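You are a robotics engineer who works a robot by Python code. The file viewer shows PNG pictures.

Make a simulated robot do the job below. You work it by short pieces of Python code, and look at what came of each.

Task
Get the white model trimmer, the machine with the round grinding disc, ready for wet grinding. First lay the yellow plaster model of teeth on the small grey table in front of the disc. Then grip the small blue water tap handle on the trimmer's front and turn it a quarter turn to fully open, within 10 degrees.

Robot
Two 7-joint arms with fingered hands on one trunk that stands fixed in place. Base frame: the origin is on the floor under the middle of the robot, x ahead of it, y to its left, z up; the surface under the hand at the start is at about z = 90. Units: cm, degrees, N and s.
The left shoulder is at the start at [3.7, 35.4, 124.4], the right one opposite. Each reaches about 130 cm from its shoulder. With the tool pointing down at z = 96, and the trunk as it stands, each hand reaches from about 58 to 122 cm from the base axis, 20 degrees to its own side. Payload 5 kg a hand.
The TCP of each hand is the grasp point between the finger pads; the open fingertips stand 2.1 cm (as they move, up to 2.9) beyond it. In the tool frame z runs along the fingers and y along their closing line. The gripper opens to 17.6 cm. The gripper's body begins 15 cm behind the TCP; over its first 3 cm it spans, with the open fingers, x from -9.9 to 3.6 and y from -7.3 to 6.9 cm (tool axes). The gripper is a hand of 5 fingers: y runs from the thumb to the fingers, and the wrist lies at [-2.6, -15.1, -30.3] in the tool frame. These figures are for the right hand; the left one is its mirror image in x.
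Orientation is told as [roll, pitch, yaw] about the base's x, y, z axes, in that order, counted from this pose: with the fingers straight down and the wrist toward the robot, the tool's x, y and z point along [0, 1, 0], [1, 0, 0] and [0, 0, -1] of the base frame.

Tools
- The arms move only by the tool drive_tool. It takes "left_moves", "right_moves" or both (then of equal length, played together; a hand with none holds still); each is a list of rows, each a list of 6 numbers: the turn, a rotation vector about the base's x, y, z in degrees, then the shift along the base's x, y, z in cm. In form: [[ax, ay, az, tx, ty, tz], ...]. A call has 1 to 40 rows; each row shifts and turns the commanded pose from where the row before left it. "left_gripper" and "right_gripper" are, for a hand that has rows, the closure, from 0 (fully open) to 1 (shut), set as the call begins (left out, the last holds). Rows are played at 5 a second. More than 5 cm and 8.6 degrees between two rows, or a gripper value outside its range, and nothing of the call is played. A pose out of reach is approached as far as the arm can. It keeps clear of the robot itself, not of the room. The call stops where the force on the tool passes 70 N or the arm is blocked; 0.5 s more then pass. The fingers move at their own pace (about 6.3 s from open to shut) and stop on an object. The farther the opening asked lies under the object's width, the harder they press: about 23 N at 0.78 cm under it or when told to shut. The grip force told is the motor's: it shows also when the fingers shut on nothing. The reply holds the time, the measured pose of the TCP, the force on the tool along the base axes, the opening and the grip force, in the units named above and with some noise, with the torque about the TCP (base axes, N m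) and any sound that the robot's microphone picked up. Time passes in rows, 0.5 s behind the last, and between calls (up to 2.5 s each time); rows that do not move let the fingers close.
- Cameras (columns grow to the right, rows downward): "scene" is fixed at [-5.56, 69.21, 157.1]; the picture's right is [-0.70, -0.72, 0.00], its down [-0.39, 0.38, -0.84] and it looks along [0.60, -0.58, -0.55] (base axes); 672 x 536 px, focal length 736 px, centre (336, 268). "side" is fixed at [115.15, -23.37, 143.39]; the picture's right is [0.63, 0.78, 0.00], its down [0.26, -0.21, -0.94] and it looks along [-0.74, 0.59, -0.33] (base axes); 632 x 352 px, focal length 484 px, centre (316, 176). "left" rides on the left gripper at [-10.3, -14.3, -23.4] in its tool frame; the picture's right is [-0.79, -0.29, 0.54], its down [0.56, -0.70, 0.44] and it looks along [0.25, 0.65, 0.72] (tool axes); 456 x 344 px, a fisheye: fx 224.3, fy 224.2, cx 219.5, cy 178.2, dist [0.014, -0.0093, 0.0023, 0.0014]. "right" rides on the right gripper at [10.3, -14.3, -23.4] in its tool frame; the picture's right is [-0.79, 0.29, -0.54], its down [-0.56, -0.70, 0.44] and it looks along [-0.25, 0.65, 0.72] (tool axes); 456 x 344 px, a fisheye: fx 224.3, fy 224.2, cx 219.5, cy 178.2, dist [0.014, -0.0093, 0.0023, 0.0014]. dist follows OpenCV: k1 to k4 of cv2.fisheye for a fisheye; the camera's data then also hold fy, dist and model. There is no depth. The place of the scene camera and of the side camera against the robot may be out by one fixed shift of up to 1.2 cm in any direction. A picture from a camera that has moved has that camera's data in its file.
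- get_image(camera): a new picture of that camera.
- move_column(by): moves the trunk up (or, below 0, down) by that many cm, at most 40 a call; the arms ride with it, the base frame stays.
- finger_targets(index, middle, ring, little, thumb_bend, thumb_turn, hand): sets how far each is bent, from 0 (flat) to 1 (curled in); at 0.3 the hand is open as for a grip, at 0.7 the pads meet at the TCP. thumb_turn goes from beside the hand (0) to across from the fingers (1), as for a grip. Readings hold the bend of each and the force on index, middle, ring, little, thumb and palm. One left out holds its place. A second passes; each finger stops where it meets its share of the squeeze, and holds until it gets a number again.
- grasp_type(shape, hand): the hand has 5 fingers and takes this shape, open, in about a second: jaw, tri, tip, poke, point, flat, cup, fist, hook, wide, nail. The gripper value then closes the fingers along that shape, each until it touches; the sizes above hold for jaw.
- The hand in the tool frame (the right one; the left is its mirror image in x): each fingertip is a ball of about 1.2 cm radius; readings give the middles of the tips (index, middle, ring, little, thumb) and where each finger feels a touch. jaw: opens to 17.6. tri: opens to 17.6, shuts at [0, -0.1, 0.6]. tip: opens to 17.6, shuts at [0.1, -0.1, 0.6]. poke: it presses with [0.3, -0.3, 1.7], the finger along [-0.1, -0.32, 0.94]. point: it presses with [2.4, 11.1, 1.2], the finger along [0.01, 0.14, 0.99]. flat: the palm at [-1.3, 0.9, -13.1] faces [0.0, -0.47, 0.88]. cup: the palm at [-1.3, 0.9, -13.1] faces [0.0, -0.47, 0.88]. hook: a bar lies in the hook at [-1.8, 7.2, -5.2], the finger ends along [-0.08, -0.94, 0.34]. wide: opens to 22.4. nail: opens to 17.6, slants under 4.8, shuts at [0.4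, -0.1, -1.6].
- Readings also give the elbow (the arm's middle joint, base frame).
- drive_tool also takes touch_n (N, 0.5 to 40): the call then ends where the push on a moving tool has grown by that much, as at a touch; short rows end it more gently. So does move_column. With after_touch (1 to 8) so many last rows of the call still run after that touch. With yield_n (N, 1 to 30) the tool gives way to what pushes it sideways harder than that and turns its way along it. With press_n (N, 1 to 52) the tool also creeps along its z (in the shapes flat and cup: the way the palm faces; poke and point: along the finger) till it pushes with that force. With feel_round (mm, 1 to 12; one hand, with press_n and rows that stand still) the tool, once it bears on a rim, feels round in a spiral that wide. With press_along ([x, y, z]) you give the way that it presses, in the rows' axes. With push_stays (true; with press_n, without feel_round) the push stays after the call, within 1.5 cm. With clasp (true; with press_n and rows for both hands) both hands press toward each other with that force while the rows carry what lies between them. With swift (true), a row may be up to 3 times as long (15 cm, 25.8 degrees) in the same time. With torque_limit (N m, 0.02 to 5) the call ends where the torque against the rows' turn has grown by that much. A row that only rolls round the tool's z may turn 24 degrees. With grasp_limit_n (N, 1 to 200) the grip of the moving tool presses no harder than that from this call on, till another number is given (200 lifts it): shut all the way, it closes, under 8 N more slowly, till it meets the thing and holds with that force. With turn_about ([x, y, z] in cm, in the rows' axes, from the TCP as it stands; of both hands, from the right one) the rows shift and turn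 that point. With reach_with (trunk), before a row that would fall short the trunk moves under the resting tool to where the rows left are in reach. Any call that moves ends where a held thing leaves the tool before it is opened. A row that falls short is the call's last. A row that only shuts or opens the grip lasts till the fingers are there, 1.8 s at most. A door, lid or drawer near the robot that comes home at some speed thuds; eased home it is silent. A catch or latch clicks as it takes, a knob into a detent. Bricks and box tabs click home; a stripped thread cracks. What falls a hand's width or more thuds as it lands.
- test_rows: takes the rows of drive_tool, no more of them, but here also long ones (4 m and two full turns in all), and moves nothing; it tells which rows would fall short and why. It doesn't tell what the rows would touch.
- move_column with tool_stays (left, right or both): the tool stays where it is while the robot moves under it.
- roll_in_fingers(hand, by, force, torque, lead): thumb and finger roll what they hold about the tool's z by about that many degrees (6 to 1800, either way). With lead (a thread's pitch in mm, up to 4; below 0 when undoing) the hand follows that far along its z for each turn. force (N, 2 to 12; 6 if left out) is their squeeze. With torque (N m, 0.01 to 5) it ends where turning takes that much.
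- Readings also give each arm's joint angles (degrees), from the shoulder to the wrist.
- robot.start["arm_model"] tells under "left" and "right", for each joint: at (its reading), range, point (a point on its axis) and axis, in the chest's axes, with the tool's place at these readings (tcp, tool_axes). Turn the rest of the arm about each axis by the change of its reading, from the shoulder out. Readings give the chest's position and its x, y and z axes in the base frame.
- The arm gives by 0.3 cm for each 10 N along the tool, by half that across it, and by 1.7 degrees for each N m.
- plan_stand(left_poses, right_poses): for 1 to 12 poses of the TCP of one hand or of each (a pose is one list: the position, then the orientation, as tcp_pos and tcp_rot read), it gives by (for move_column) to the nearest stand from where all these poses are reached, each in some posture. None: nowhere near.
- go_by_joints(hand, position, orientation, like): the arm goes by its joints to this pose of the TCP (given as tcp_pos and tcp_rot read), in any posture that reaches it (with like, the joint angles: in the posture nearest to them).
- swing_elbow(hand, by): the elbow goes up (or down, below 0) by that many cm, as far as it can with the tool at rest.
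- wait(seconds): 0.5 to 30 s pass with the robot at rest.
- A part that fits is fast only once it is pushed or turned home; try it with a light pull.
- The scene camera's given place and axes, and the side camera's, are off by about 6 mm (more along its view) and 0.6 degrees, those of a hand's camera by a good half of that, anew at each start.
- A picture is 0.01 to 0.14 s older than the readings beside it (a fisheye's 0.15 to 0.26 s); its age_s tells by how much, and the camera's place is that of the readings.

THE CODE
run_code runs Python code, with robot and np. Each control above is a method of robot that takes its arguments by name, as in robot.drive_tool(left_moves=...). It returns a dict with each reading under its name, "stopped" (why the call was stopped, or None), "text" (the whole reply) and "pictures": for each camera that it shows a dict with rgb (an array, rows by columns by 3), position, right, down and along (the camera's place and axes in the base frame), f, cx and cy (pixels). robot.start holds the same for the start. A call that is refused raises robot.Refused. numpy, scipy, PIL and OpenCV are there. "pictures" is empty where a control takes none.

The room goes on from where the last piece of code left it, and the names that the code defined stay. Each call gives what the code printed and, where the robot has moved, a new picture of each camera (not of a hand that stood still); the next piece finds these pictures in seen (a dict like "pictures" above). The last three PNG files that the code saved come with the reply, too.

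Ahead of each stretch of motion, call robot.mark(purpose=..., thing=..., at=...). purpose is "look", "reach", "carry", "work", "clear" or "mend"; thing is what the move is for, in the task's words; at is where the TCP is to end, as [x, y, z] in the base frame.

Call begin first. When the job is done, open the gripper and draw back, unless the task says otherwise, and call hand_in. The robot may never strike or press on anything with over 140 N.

Request:
begin()

```text
The code runs in /workdir/runs/start0.
time_s: 0.0
left_tcp_pos: [62.04, 67.2, 119.79]
left_tcp_rot: [0.3, 0.2, -0.3]
left_ft_force: [0.3, 0.6, -0.6]
left_torque: [-0.01, -0.01, 0.02]
left_finger_gap: 17.55
left_grip_force: 0.0
left_shape: jaw
left_bend: [0.3, 0.3, 0.3, 0.3, 0.3, 0.97]
left_finger forces: [0.1, 0.0, 0.0, 0.0, 0.0, 0.0]
left_fingertips: [[-1.07, 10.02, 0.63], [1.9, 10.01, 0.75], [4.77, 10.07, -0.07], [7.48, 9.83, -3.14], [0.02, -10.01, 0.45]]
left_joint angles: [50.6, 78.4, -5.7, 112.1, 80.6, -97.5, 22.7]
left_elbow: [13.63, 84.18, 119.97]
right_tcp_pos: [65.92, 7.36, 121.04]
right_tcp_rot: [0.1, 0.1, 0.0]
right_ft_force: [-0.6, 0.2, 0.0]
right_torque: [0.0, 0.01, -0.01]
right_finger_gap: 17.56
right_grip_force: 0.0
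right_shape: jaw
right_bend: [0.3, 0.3, 0.3, 0.3, 0.3, 0.97]
right_finger forces: [0.0, 0.0, 0.1, 0.0, 0.1, 0.0]
right_fingertips: [[1.13, 9.94, 0.66], [-1.88, 10.01, 0.68], [-4.77, 10.04, -0.01], [-7.56, 9.9, -3.21], [-0.06, -10.11, 0.37]]
right_joint angles: [114.6, 9.9, -78.2, 101.8, -105.1, 101.7, -91.4]
right_elbow: [50.23, -40.67, 142.44]
trunk travel left (down, up): [-40.3, 39.8]
chest position: [3.47, -0.06, 124.45]
chest axes: [[0.9965, 0.0, -0.0831], [0.0, 1.0, -0.0001], [0.0831, 0.0001, 0.9965]]
at 0 s; pictures: scene, right, left, side
```

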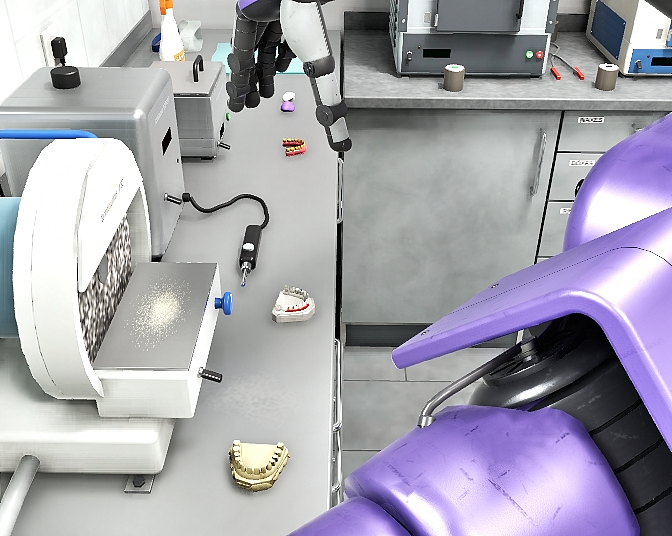

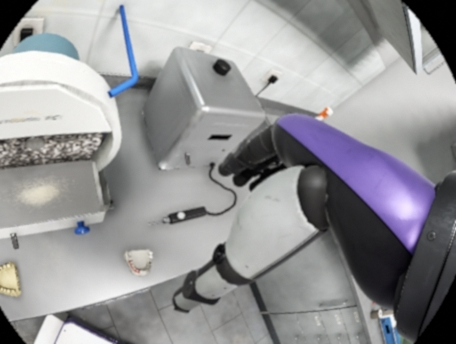

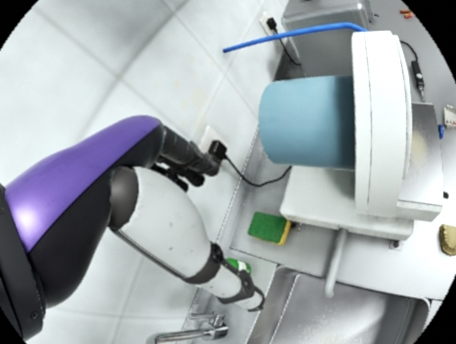

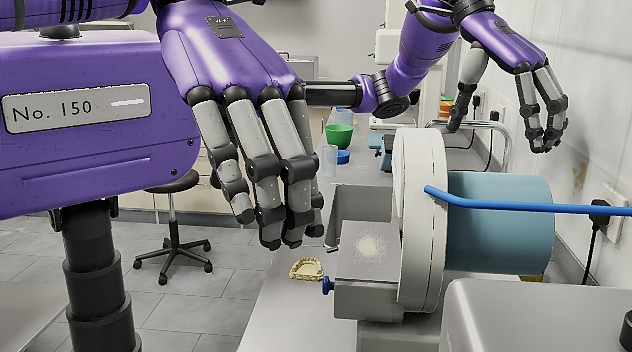

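```python
import numpy as np, cv2, os
from PIL import Image
S=robot.start
print(S.keys())
P=S['pictures']
for k,v in P.items():
    print(k,{a:b for a,b in v.items() if a!='rgb'}, v['rgb'].shape)
print(S['arm_model'])
def crop(pic,box,sc,name):
    im=Image.fromarray(pic['rgb'].astype(np.uint8)).crop(box)
    im=im.resize((int(im.width*sc),int(im.height*sc)),Image.BICUBIC); im.save(name)
crop(P['scene'],(60,230,340,510),4,'a.png')
crop(P['side'],(270,190,450,340),6,'b.png')
crop(P['right'],(0,120,170,320),5,'c.png')
```

```text
dict_keys(['stopped', 'text', 'time_s', 'left_tcp_pos', 'left_tcp_rot', 'left_ft_force', 'left_torque', 'left_finger_gap', 'left_grip_force', 'left_shape', 'left_bend', 'left_finger forces', 'left_fingertips', 'left_joint angles', 'left_elbow', 'right_tcp_pos', 'right_tcp_rot', 'right_ft_force', 'right_torque', 'right_finger_gap', 'right_grip_force', 'right_shape', 'right_bend', 'right_finger forces', 'right_fingertips', 'right_joint angles', 'right_elbow', 'trunk travel left (down, up)', 'chest position', 'chest axes', 'pictures', 'arm_model'])
scene {'position': array([ -5.56,  69.21, 157.1 ]), 'right': array([-0.6982, -0.7159,  0.    ]), 'down': array([-0.3917,  0.382 , -0.8371]), 'along': array([ 0.5992, -0.5844, -0.5471]), 'f': 736.3, 'cx': 336.0, 'cy': 268.0, 'age_s': 0.113} (536, 672, 3)
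right {'position': array([ 51.61,  17.63, 144.56]), 'right': array([ 0.2877, -0.7904,  0.5409]), 'down': array([-0.7032, -0.5577, -0.441 ]), 'along': array([ 0.6502, -0.2536, -0.7162]), 'f': 224.3, 'cx': 219.5, 'cy': 178.2, 'fy': 224.2, 'dist': array([ 0.014 , -0.0093,  0.0023,  0.0014]), 'model': 'fisheye', 'age_s': 0.186} (344, 456, 3)
left {'position': array([ 47.79,  56.86, 143.33]), 'right': array([-0.293 , -0.7864, -0.5438]), 'down': array([-0.7008,  0.5636, -0.4373]), 'along': array([ 0.6504,  0.253 , -0.7163]), 'f': 224.3, 'cx': 219.5, 'cy': 178.2, 'fy': 224.2, 'dist': array([ 0.014 , -0.0093,  0.0023,  0.0014]), 'model': 'fisheye', 'age_s': 0.206} (344, 456, 3)
side {'position': array([115.15, -23.37, 143.39]), 'right': array([0.6267, 0.7793, 0.    ]), 'down': array([ 0.2559, -0.2058, -0.9445]), 'along': array([-0.7361,  0.5919, -0.3284]), 'f': 483.6, 'cx': 316.0, 'cy': 176.0, 'age_s': 0.112} (352, 632, 3)
{'left': {'at': [50.63, 78.45, -5.68, 112.12, 80.6, -97.55, 22.66], 'range': [[-66.0, 170.0], [-23.0, 147.0], [-147.0, 147.0], [2.0, 144.0], [-164.0, 164.0], [-115.0, 115.0], [-172.0, 172.0]], 'point': [[0.21, 26.82, -0.05], [0.21, 35.4, -0.05], [2.56, 50.07, -1.92], [10.59, 84.23, -3.64], [20.72, 81.83, 7.43], [39.07, 69.69, 29.74], [42.78, 69.7, 25.68]], 'axis': [[0.0, -1.0, -0.0001], [0.6231, -0.0001, 0.7821], [-0.1566, -0.9798, 0.1247], [0.7008, -0.1992, -0.685], [-0.5857, 0.3874, -0.7119], [-0.2873, -0.9206, -0.2646], [-0.6744, -0.0018, 0.7383]], 'slides': [False, False, False, False, False, False, False], 'tcp': [56.93, 67.16, 1.01], 'tool_axes': [[0.0031, 1.0, 0.0052], [0.9955, -0.0035, 0.0943], [0.0943, 0.0049, -0.9955]]}, 'right': {'at': [114.62, 9.94, -78.24, 101.83, -105.06, 101.66, -91.41], 'range': [[-66.0, 170.0], [-23.0, 147.0], [-147.0, 147.0],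 [2.0, 144.0], [-164.0, 164.0], [-115.0, 115.0], [-172.0, 172.0]], 'point': [[0.21, -26.85, -0.06], [0.21, -35.43, -0.06], [13.53, -38.01, 6.27], [44.85, -40.5, 22.0], [46.35, -25.96, 26.15], [42.63, 4.72, 31.3], [46.35, 4.72, 27.25]], 'axis': [[0.0, -1.0, -0.0001], [0.4296, 0.0001, -0.903], [0.8895, -0.1726, 0.4231], [-0.4523, -0.2009, 0.8689], [-0.1187, 0.9792, 0.1646], [-0.7361, 0.0245, -0.6765], [0.6767, -0.0006, -0.7363]], 'slides': [False, False, False, False, False, False, False], 'tcp': [60.58, 7.33, 2.65], 'tool_axes': [[0.0004, 1.0, -0.0005], [0.9953, -0.0003, 0.0973], [0.0973, -0.0006, -0.9953]]}}
at 0 s; pictures: a.png, b.png, c.png
```

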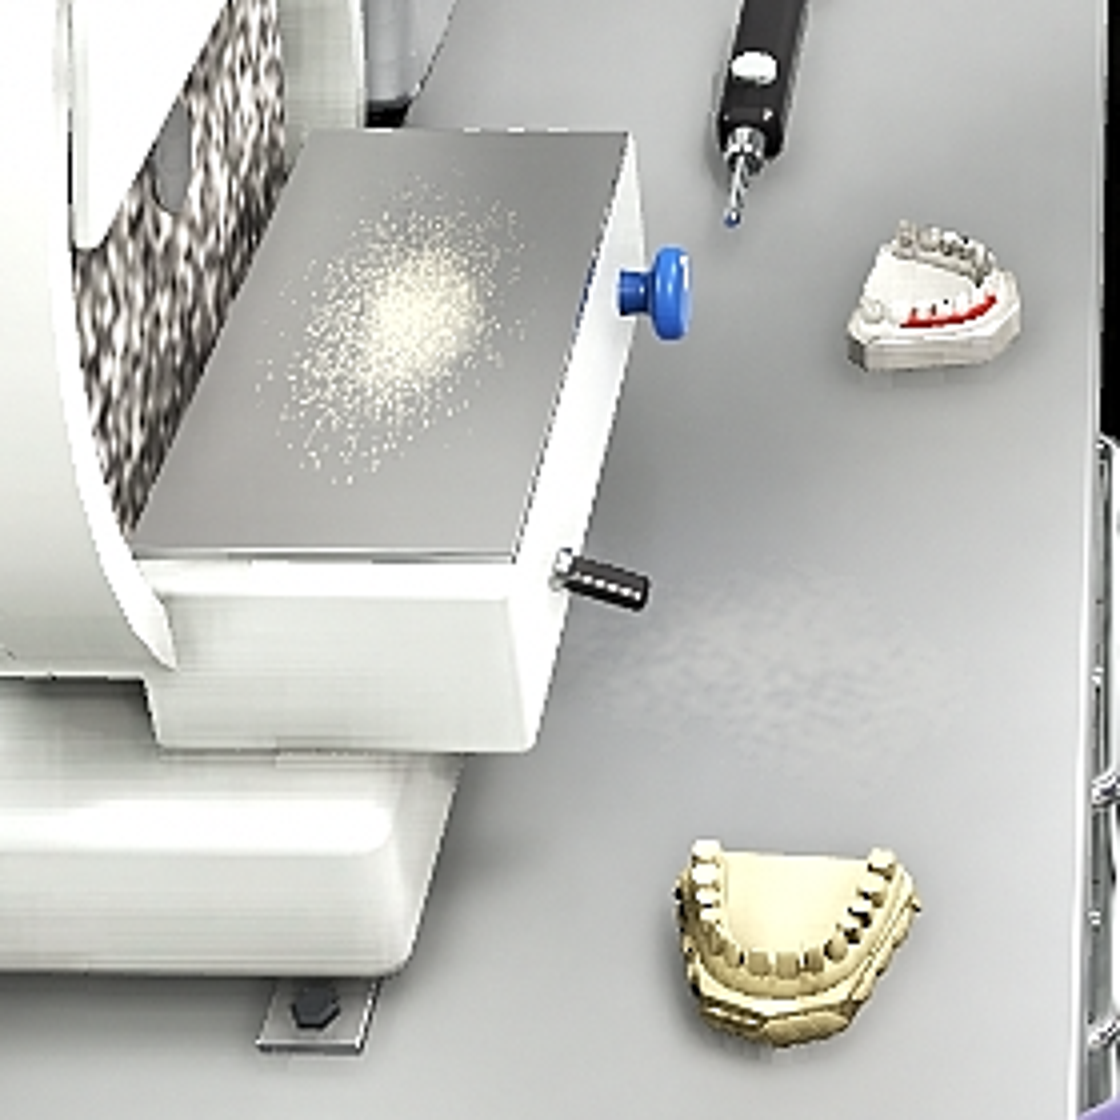

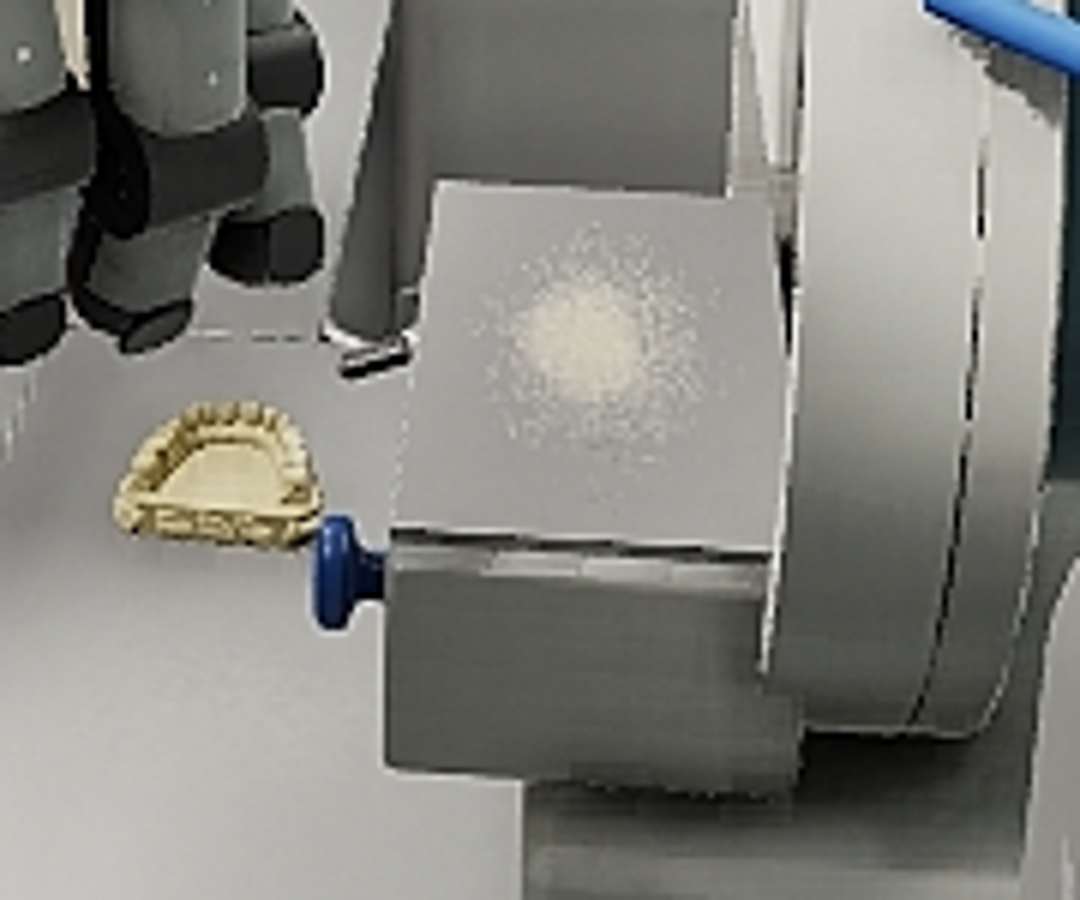

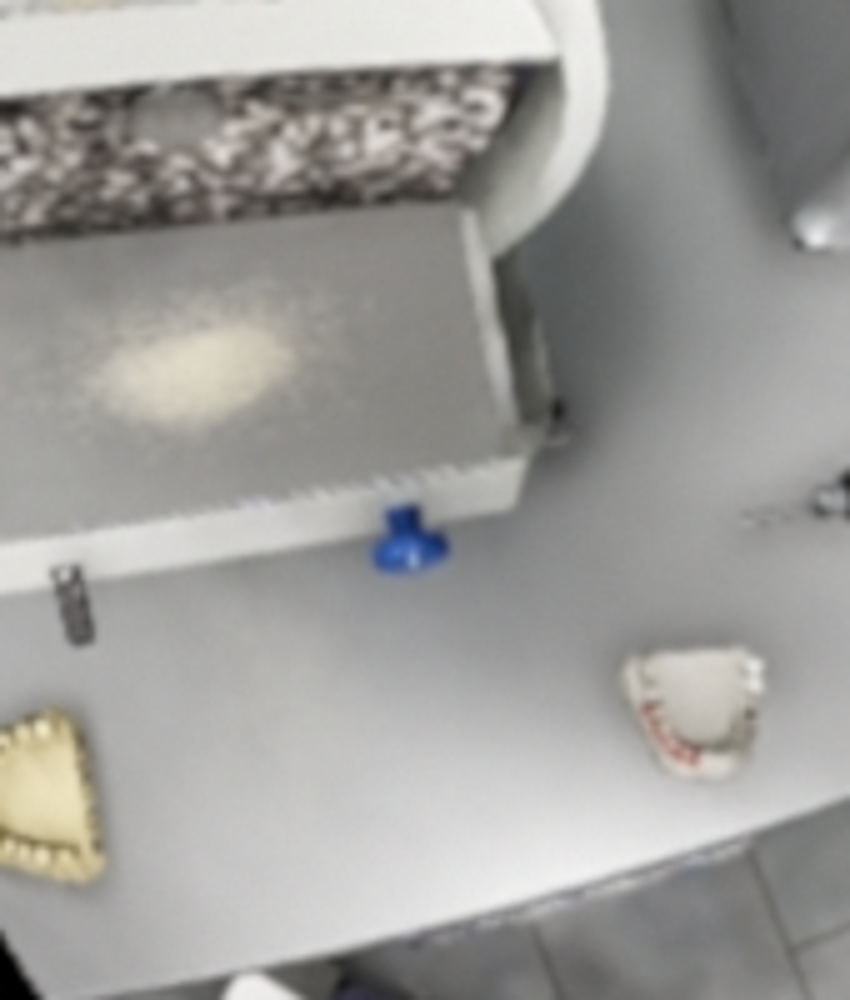

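```python
from scipy.spatial.transform import Rotation as Rot
np.set_printoptions(precision=2,suppress=True)
def ray(p,u,v):
    if p.get('model')=='fisheye':
        K=np.array([[p['f'],0,p['cx']],[0,p['fy'],p['cy']],[0,0,1]])
        xd=np.array([(u-p['cx'])/p['f'],(v-p['cy'])/p['fy']]); td=np.linalg.norm(xd); t=td; k=p['dist']
        for _ in range(20):
            t=td/(1+k[0]*t**2+k[1]*t**4+k[2]*t**6+k[3]*t**8)
        c=np.array([*(xd/max(td,1e-9)*np.sin(t)),np.cos(t)])
    else:
        c=np.array([(u-p['cx'])/p['f'],(v-p['cy'])/p['f'],1])
    d=c[0]*p['right']+c[1]*p['down']+c[2]*p['along']
    return np.array(p['position'],float),d/np.linalg.norm(d)
def proj(p,X):
    d=np.array(X,float)-p['position']; c=np.array([d@p['right'],d@p['down'],d@p['along']])
    if p.get('model')=='fisheye':
        r=np.hypot(c[0],c[1]); t=np.arctan2(r,c[2]); k=p['dist']; td=t*(1+k[0]*t**2+k[1]*t**4+k[2]*t**6+k[3]*t**8)
        return np.array([p['cx']+p['f']*td*c[0]/r,p['cy']+p['fy']*td*c[1]/r])
    return np.array([p['cx']+p['f']*c[0]/c[2],p['cy']+p['f']*c[1]/c[2]])
def tri(obs):
    A=np.zeros((3,3));b=np.zeros(3);R=[ray(*o) for o in obs]
    for o,d in R:
        M=np.eye(3)-np.outer(d,d);A+=M;b+=M@o
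    X=np.linalg.solve(A,b)
    return X,np.array([np.linalg.norm(np.cross(X-o,d)) for o,d in R])
def onz(p,u,v,z):
    o,d=ray(p,u,v); return o+d*(z-o[2])/d[2]
sc=lambda x,y:(P['scene'],60+x/4-.5,230+y/4-.5)
sd=lambda x,y:(P['side'],270+x/6-.5,190+y/6-.5)
rt=lambda x,y:(P['right'],x/5-.5,120+y/5-.5)
pts={
'tab_front_near':[sc(515,552),sd(440,181)],
'tab_front_far':[sc(630,131),sd(390,530),rt(520,455)],
'tab_back_near':[sc(130,546),sd(772,199)],
'tab_back_far':[sc(312,128),rt(462,205)],
'knob':[sc(672,293),sd(332,572),rt(410,551)],
'lever_end':[sc(645,594),sd(343,366),rt(80,642)],
'lever_base':[sc(562,568),rt(66,570)],
'model_backL':[sc(706,848),sd(298,490),rt(50,722)],
'model_backR':[sc(882,858),sd(138,478),rt(72,858)],
'model_front':[sc(785,955),sd(232,405)],
'white':[sc(940,290),rt(695,705)],
}
for k,o in pts.items(): print(k,*tri(o))
crop(P['left'],(330,80,456,290),5,'a.png')
crop(P['scene'],(0,0,400,536),2,'b.png')
crop(P['scene'],(200,275,250,325),16,'c.png')
```

```text
tab_front_near [ 49.75  37.04 103.35] [0.72 0.72]
tab_front_far [ 65.46  21.56 103.18] [0.67 0.96 0.32]
tab_back_near [ 57.41  44.69 103.32] [0.58 0.58]
tab_back_far [ 73.07  29.84 103.31] [0.14 0.14]
knob [61.04 23.38 99.3 ] [0.8  1.07 0.32]
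lever_end [50.27 32.65 98.46] [0.83 0.99 0.38]
lever_base [52.1  34.78 99.9 ] [0.27 0.27]
model_backL [46.4  34.   91.69] [0.87 1.11 0.56]
model_backR [42.27 30.27 91.66] [1.15 1.23 0.61]
model_front [41.57 34.76 92.14] [0.9 0.9]
white [64.    9.86 91.26] [0.25 0.25]
at 0 s; pictures: a.png, b.png, c.png
```

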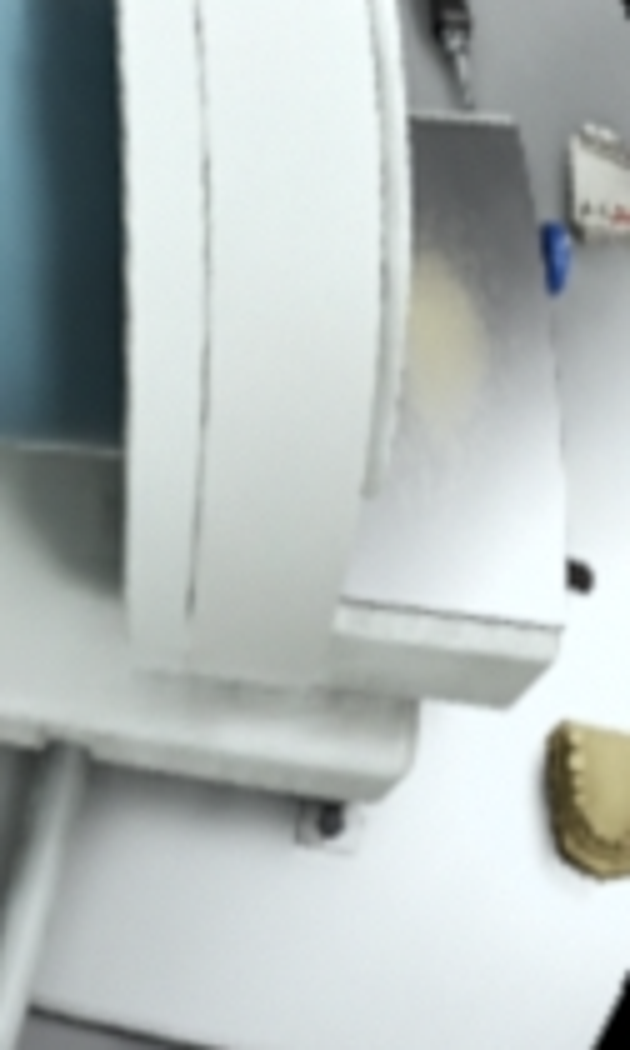

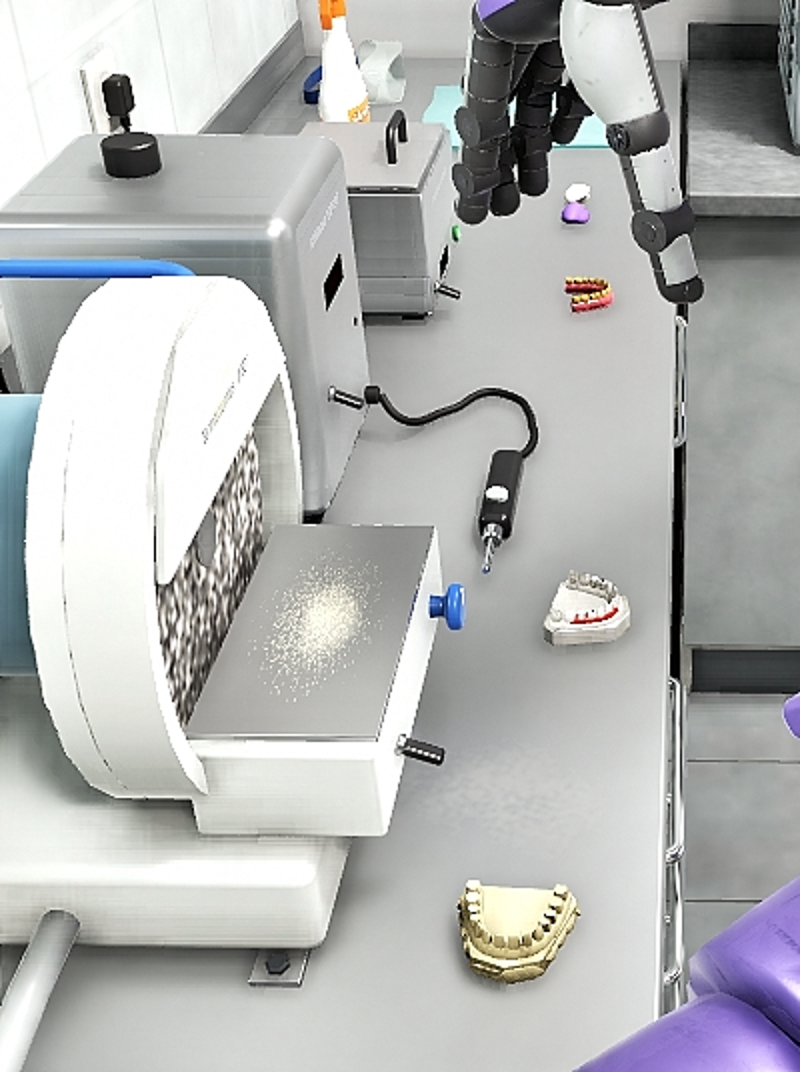

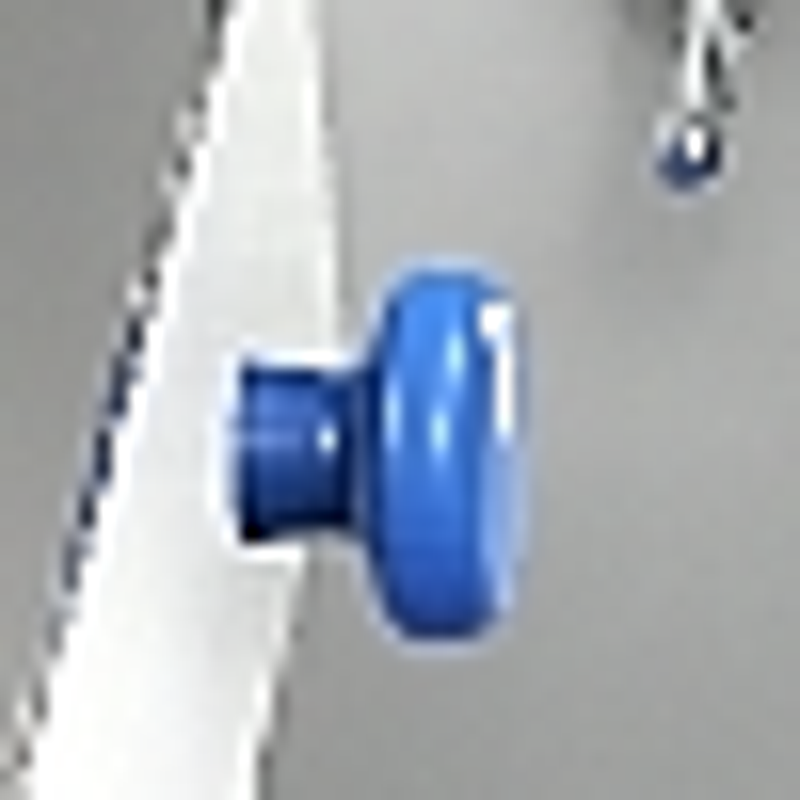

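```python
def grab(cam,n=8):
    ims=[]
    for i in range(n):
        r=robot.get_image(camera=cam); p=r['pictures'][cam]; ims.append(p)
    q=dict(ims[-1]); q['rgb']=np.mean([i['rgb'].astype(float) for i in ims],0)
    for k in ['position','right','down','along']: q[k]=np.mean([i[k] for i in ims],0)
    return q
A0={c:grab(c,6) for c in ['scene','side','left','right']}
from PIL import ImageDraw
def zoom(pic,box,s,name=None,pts=(),step=10,lines=()):
    im=Image.fromarray(np.clip(pic['rgb'],0,255).astype(np.uint8)).crop(box)
    im=im.resize((int(im.width*s),int(im.height*s)),Image.BICUBIC); d=ImageDraw.Draw(im)
    for x in range((box[0]//step+1)*step,box[2],step):
        X=(x+.5-box[0])*s; d.line([X,0,X,8],fill='red'); d.text((X+2,8),str(x),fill='red')
    for y in range((box[1]//step+1)*step,box[3],step):
        Y=(y+.5-box[1])*s; d.line([0,Y,8,Y],fill='red'); d.text((10,Y-5),str(y),fill='red')
    f=lambda X:tuple((proj(pic,X)+.5-np.array(box[:2]))*s)
    for X in pts:
        x,y=f(X); d.ellipse([x-3,y-3,x+3,y+3],outline='lime')
    for L in lines:
        d.line([f(X) for X in L],fill='lime')
    if name: im.save(name)
    return im
zoom(A0['scene'],(220,430,300,500),12,'a.png')
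zoom(A0['side'],(280,245,345,305),15,'b.png')
zoom(A0['right'],(0,0,300,344),3,'c.png',step=20)
print(robot.get_image(camera='scene')['text'])
```

```text
taken
at 0 s; pictures: a.png, b.png, c.png
```

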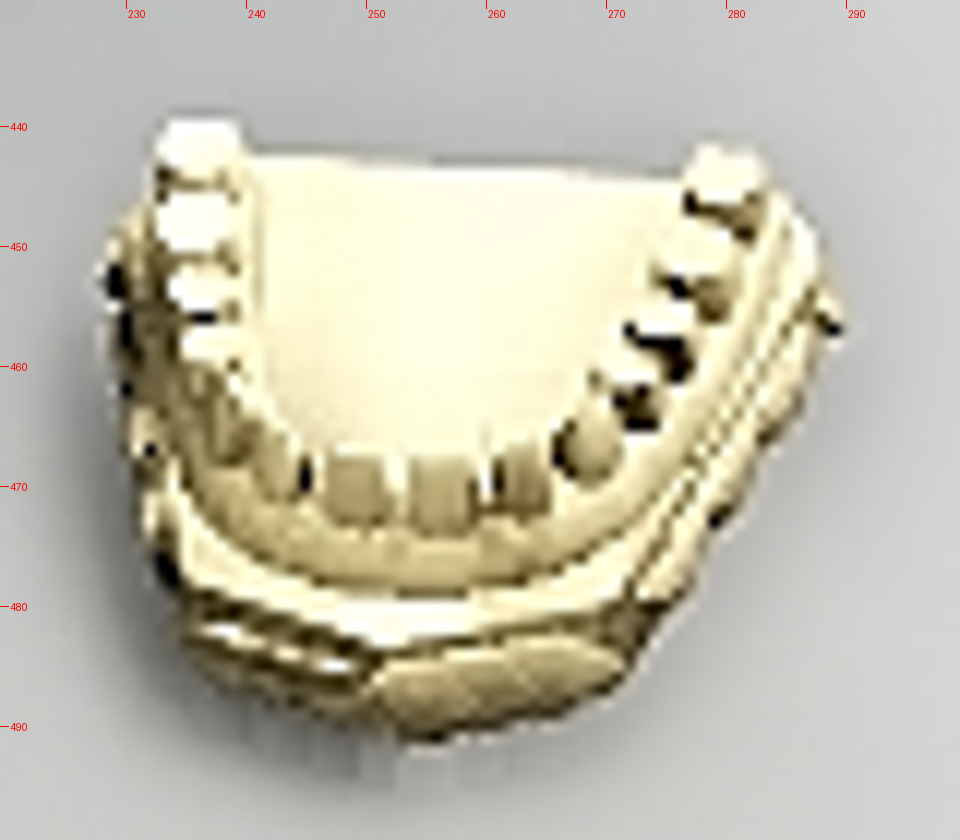

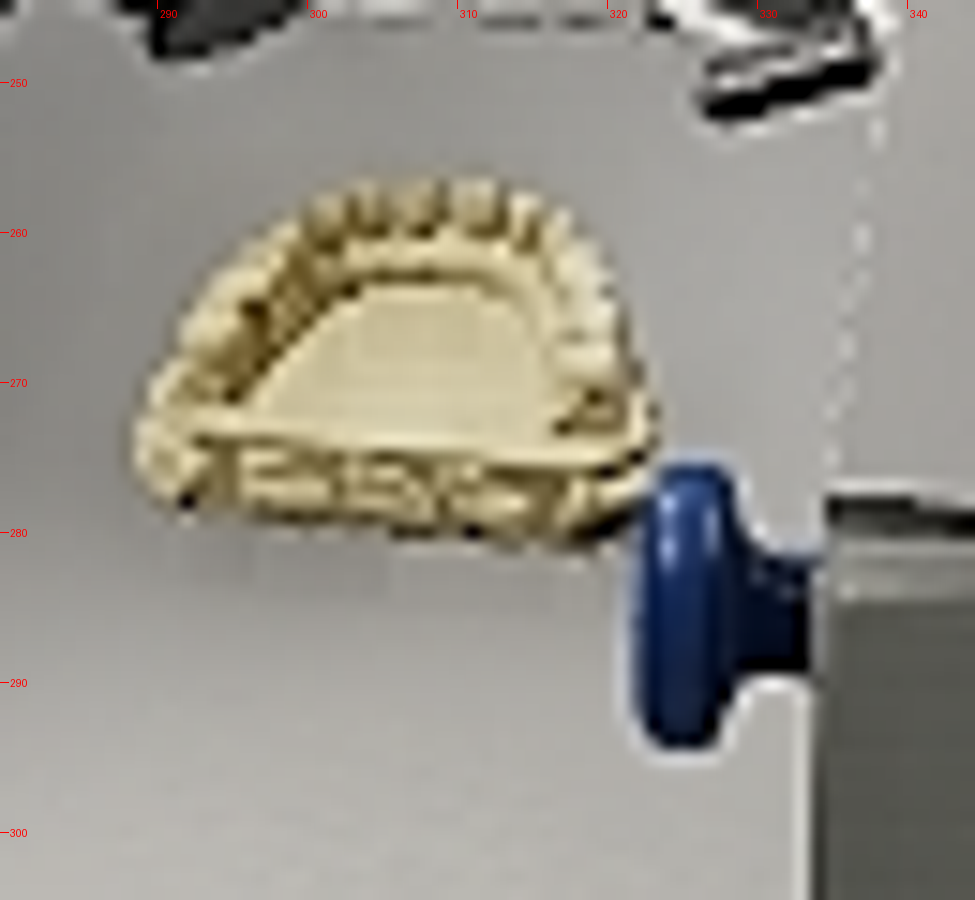

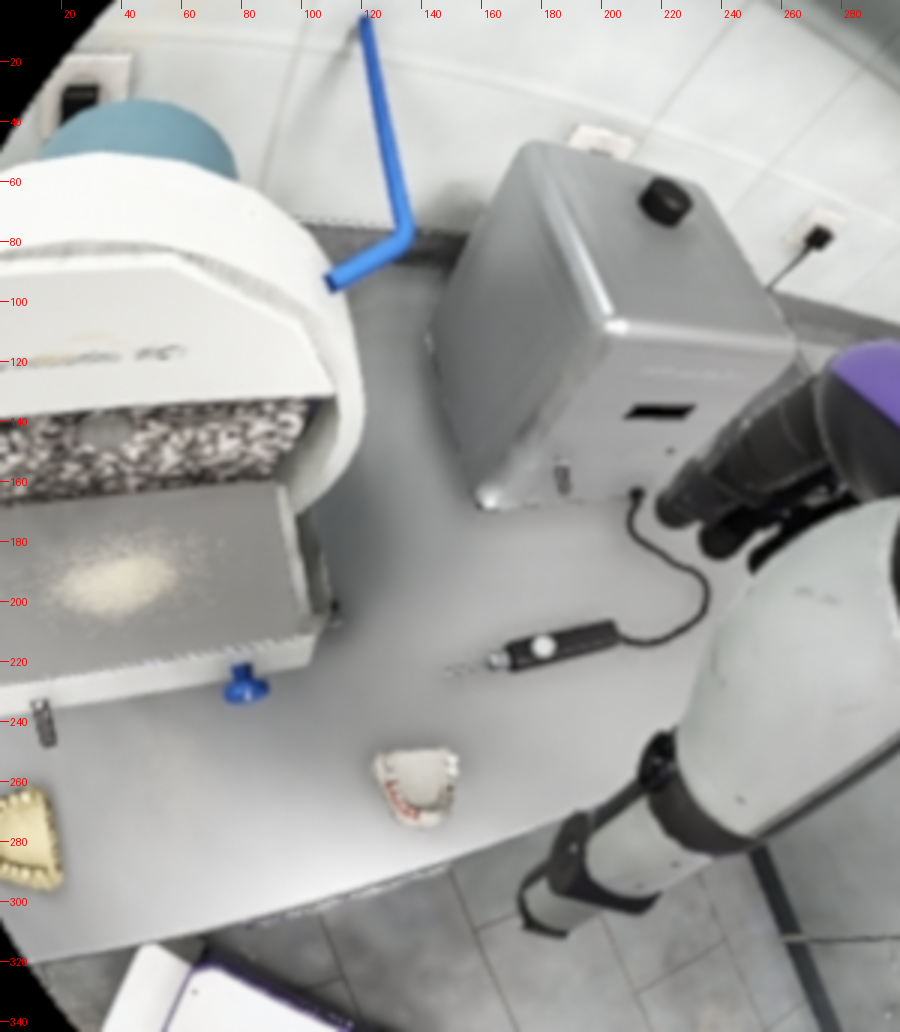

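```python
R0=np.array([[0,1,0],[1,0,0],[0,0,-1.]]).T
def Rof(rpy): return Rot.from_euler('xyz',rpy,degrees=True).as_matrix()@R0
def rpy_of(R): return Rot.from_matrix(R@R0.T).as_euler('xyz',degrees=True)
def tips(r,h): return np.array(r[h+'_tcp_pos'])+np.array(r[h+'_fingertips'])@Rof(r[h+'_tcp_rot']).T
tr,tl=tips(S,'right'),tips(S,'left')
zoom(A0['scene'],(200,40,380,170),6,'a.png',pts=tr)
zoom(A0['side'],(210,90,600,330),3.3,'b.png',pts=list(tr)+list(tl),step=20)
zoom(A0['left'],(190,0,456,344),3.5,'c.png',pts=tl,step=20)
```

```text
at 0 s; pictures: a.png, b.png, c.png
```

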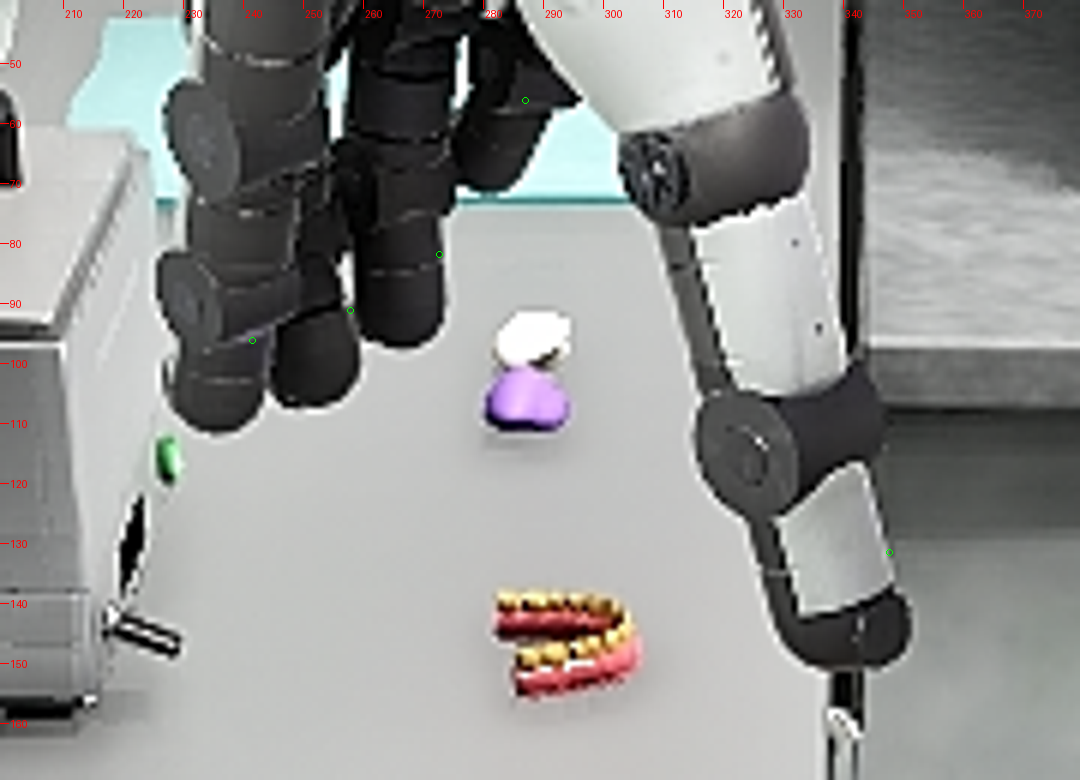

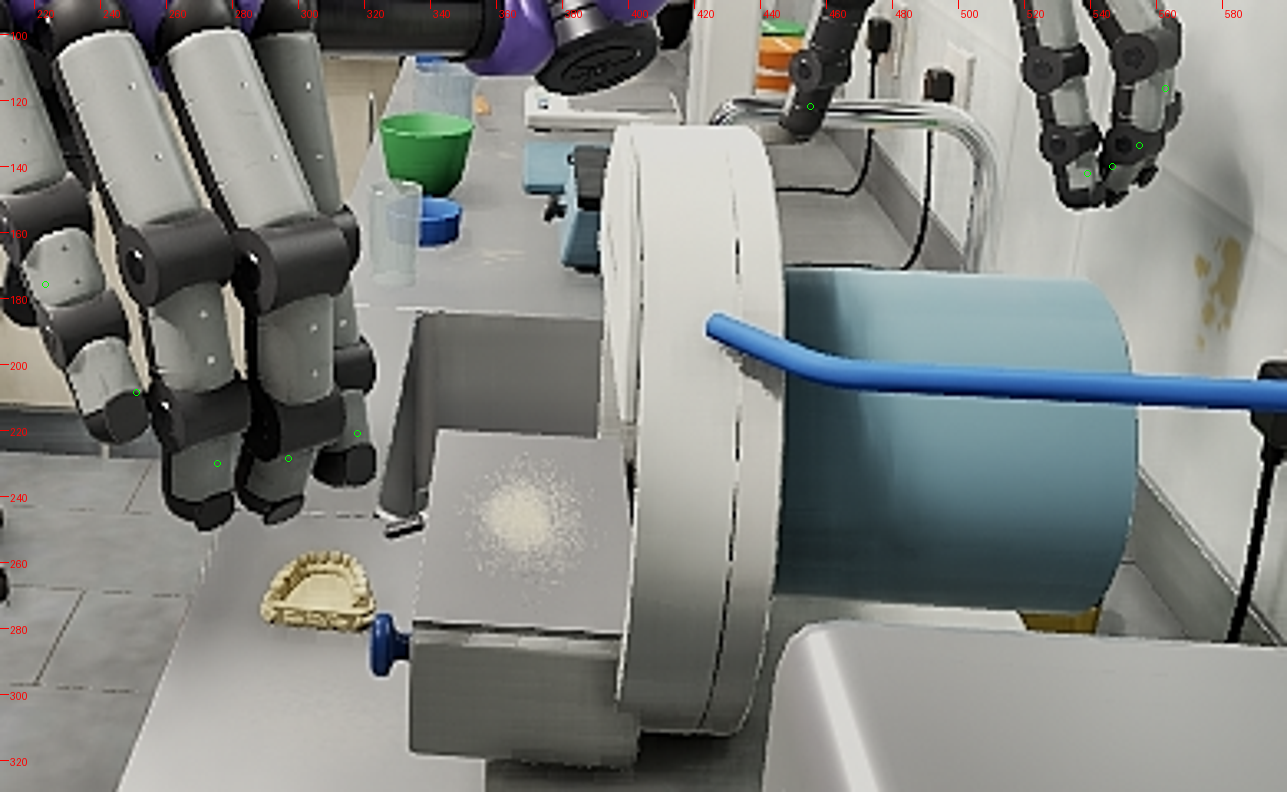

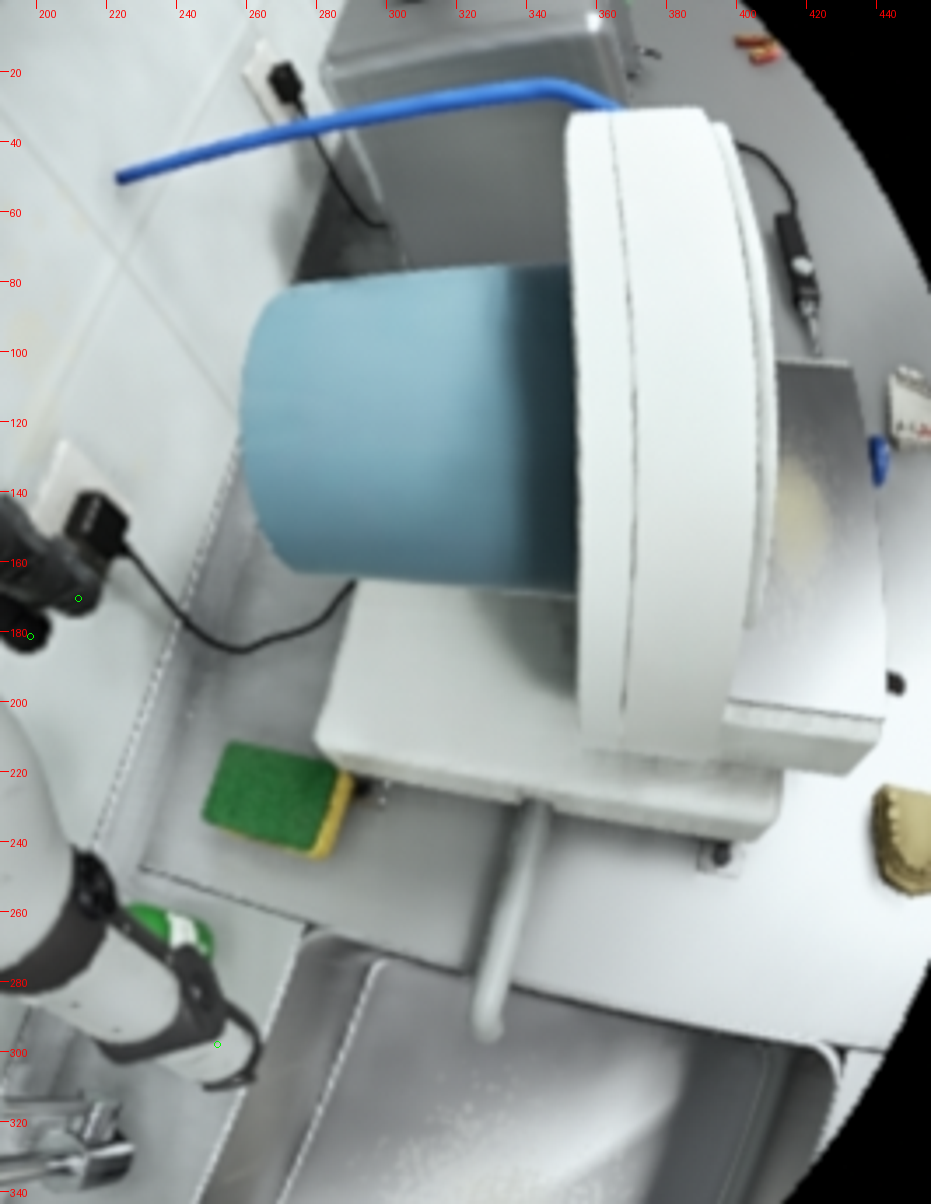

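```python
zoom(A0['right'],(0,140,130,270),8,'a.png')
zoom(A0['scene'],(70,180,290,430),4.5,'b.png')
zoom(A0['left'],(380,50,456,270),6,'c.png')
```

```text
at 0 s; pictures: a.png, b.png, c.png
```

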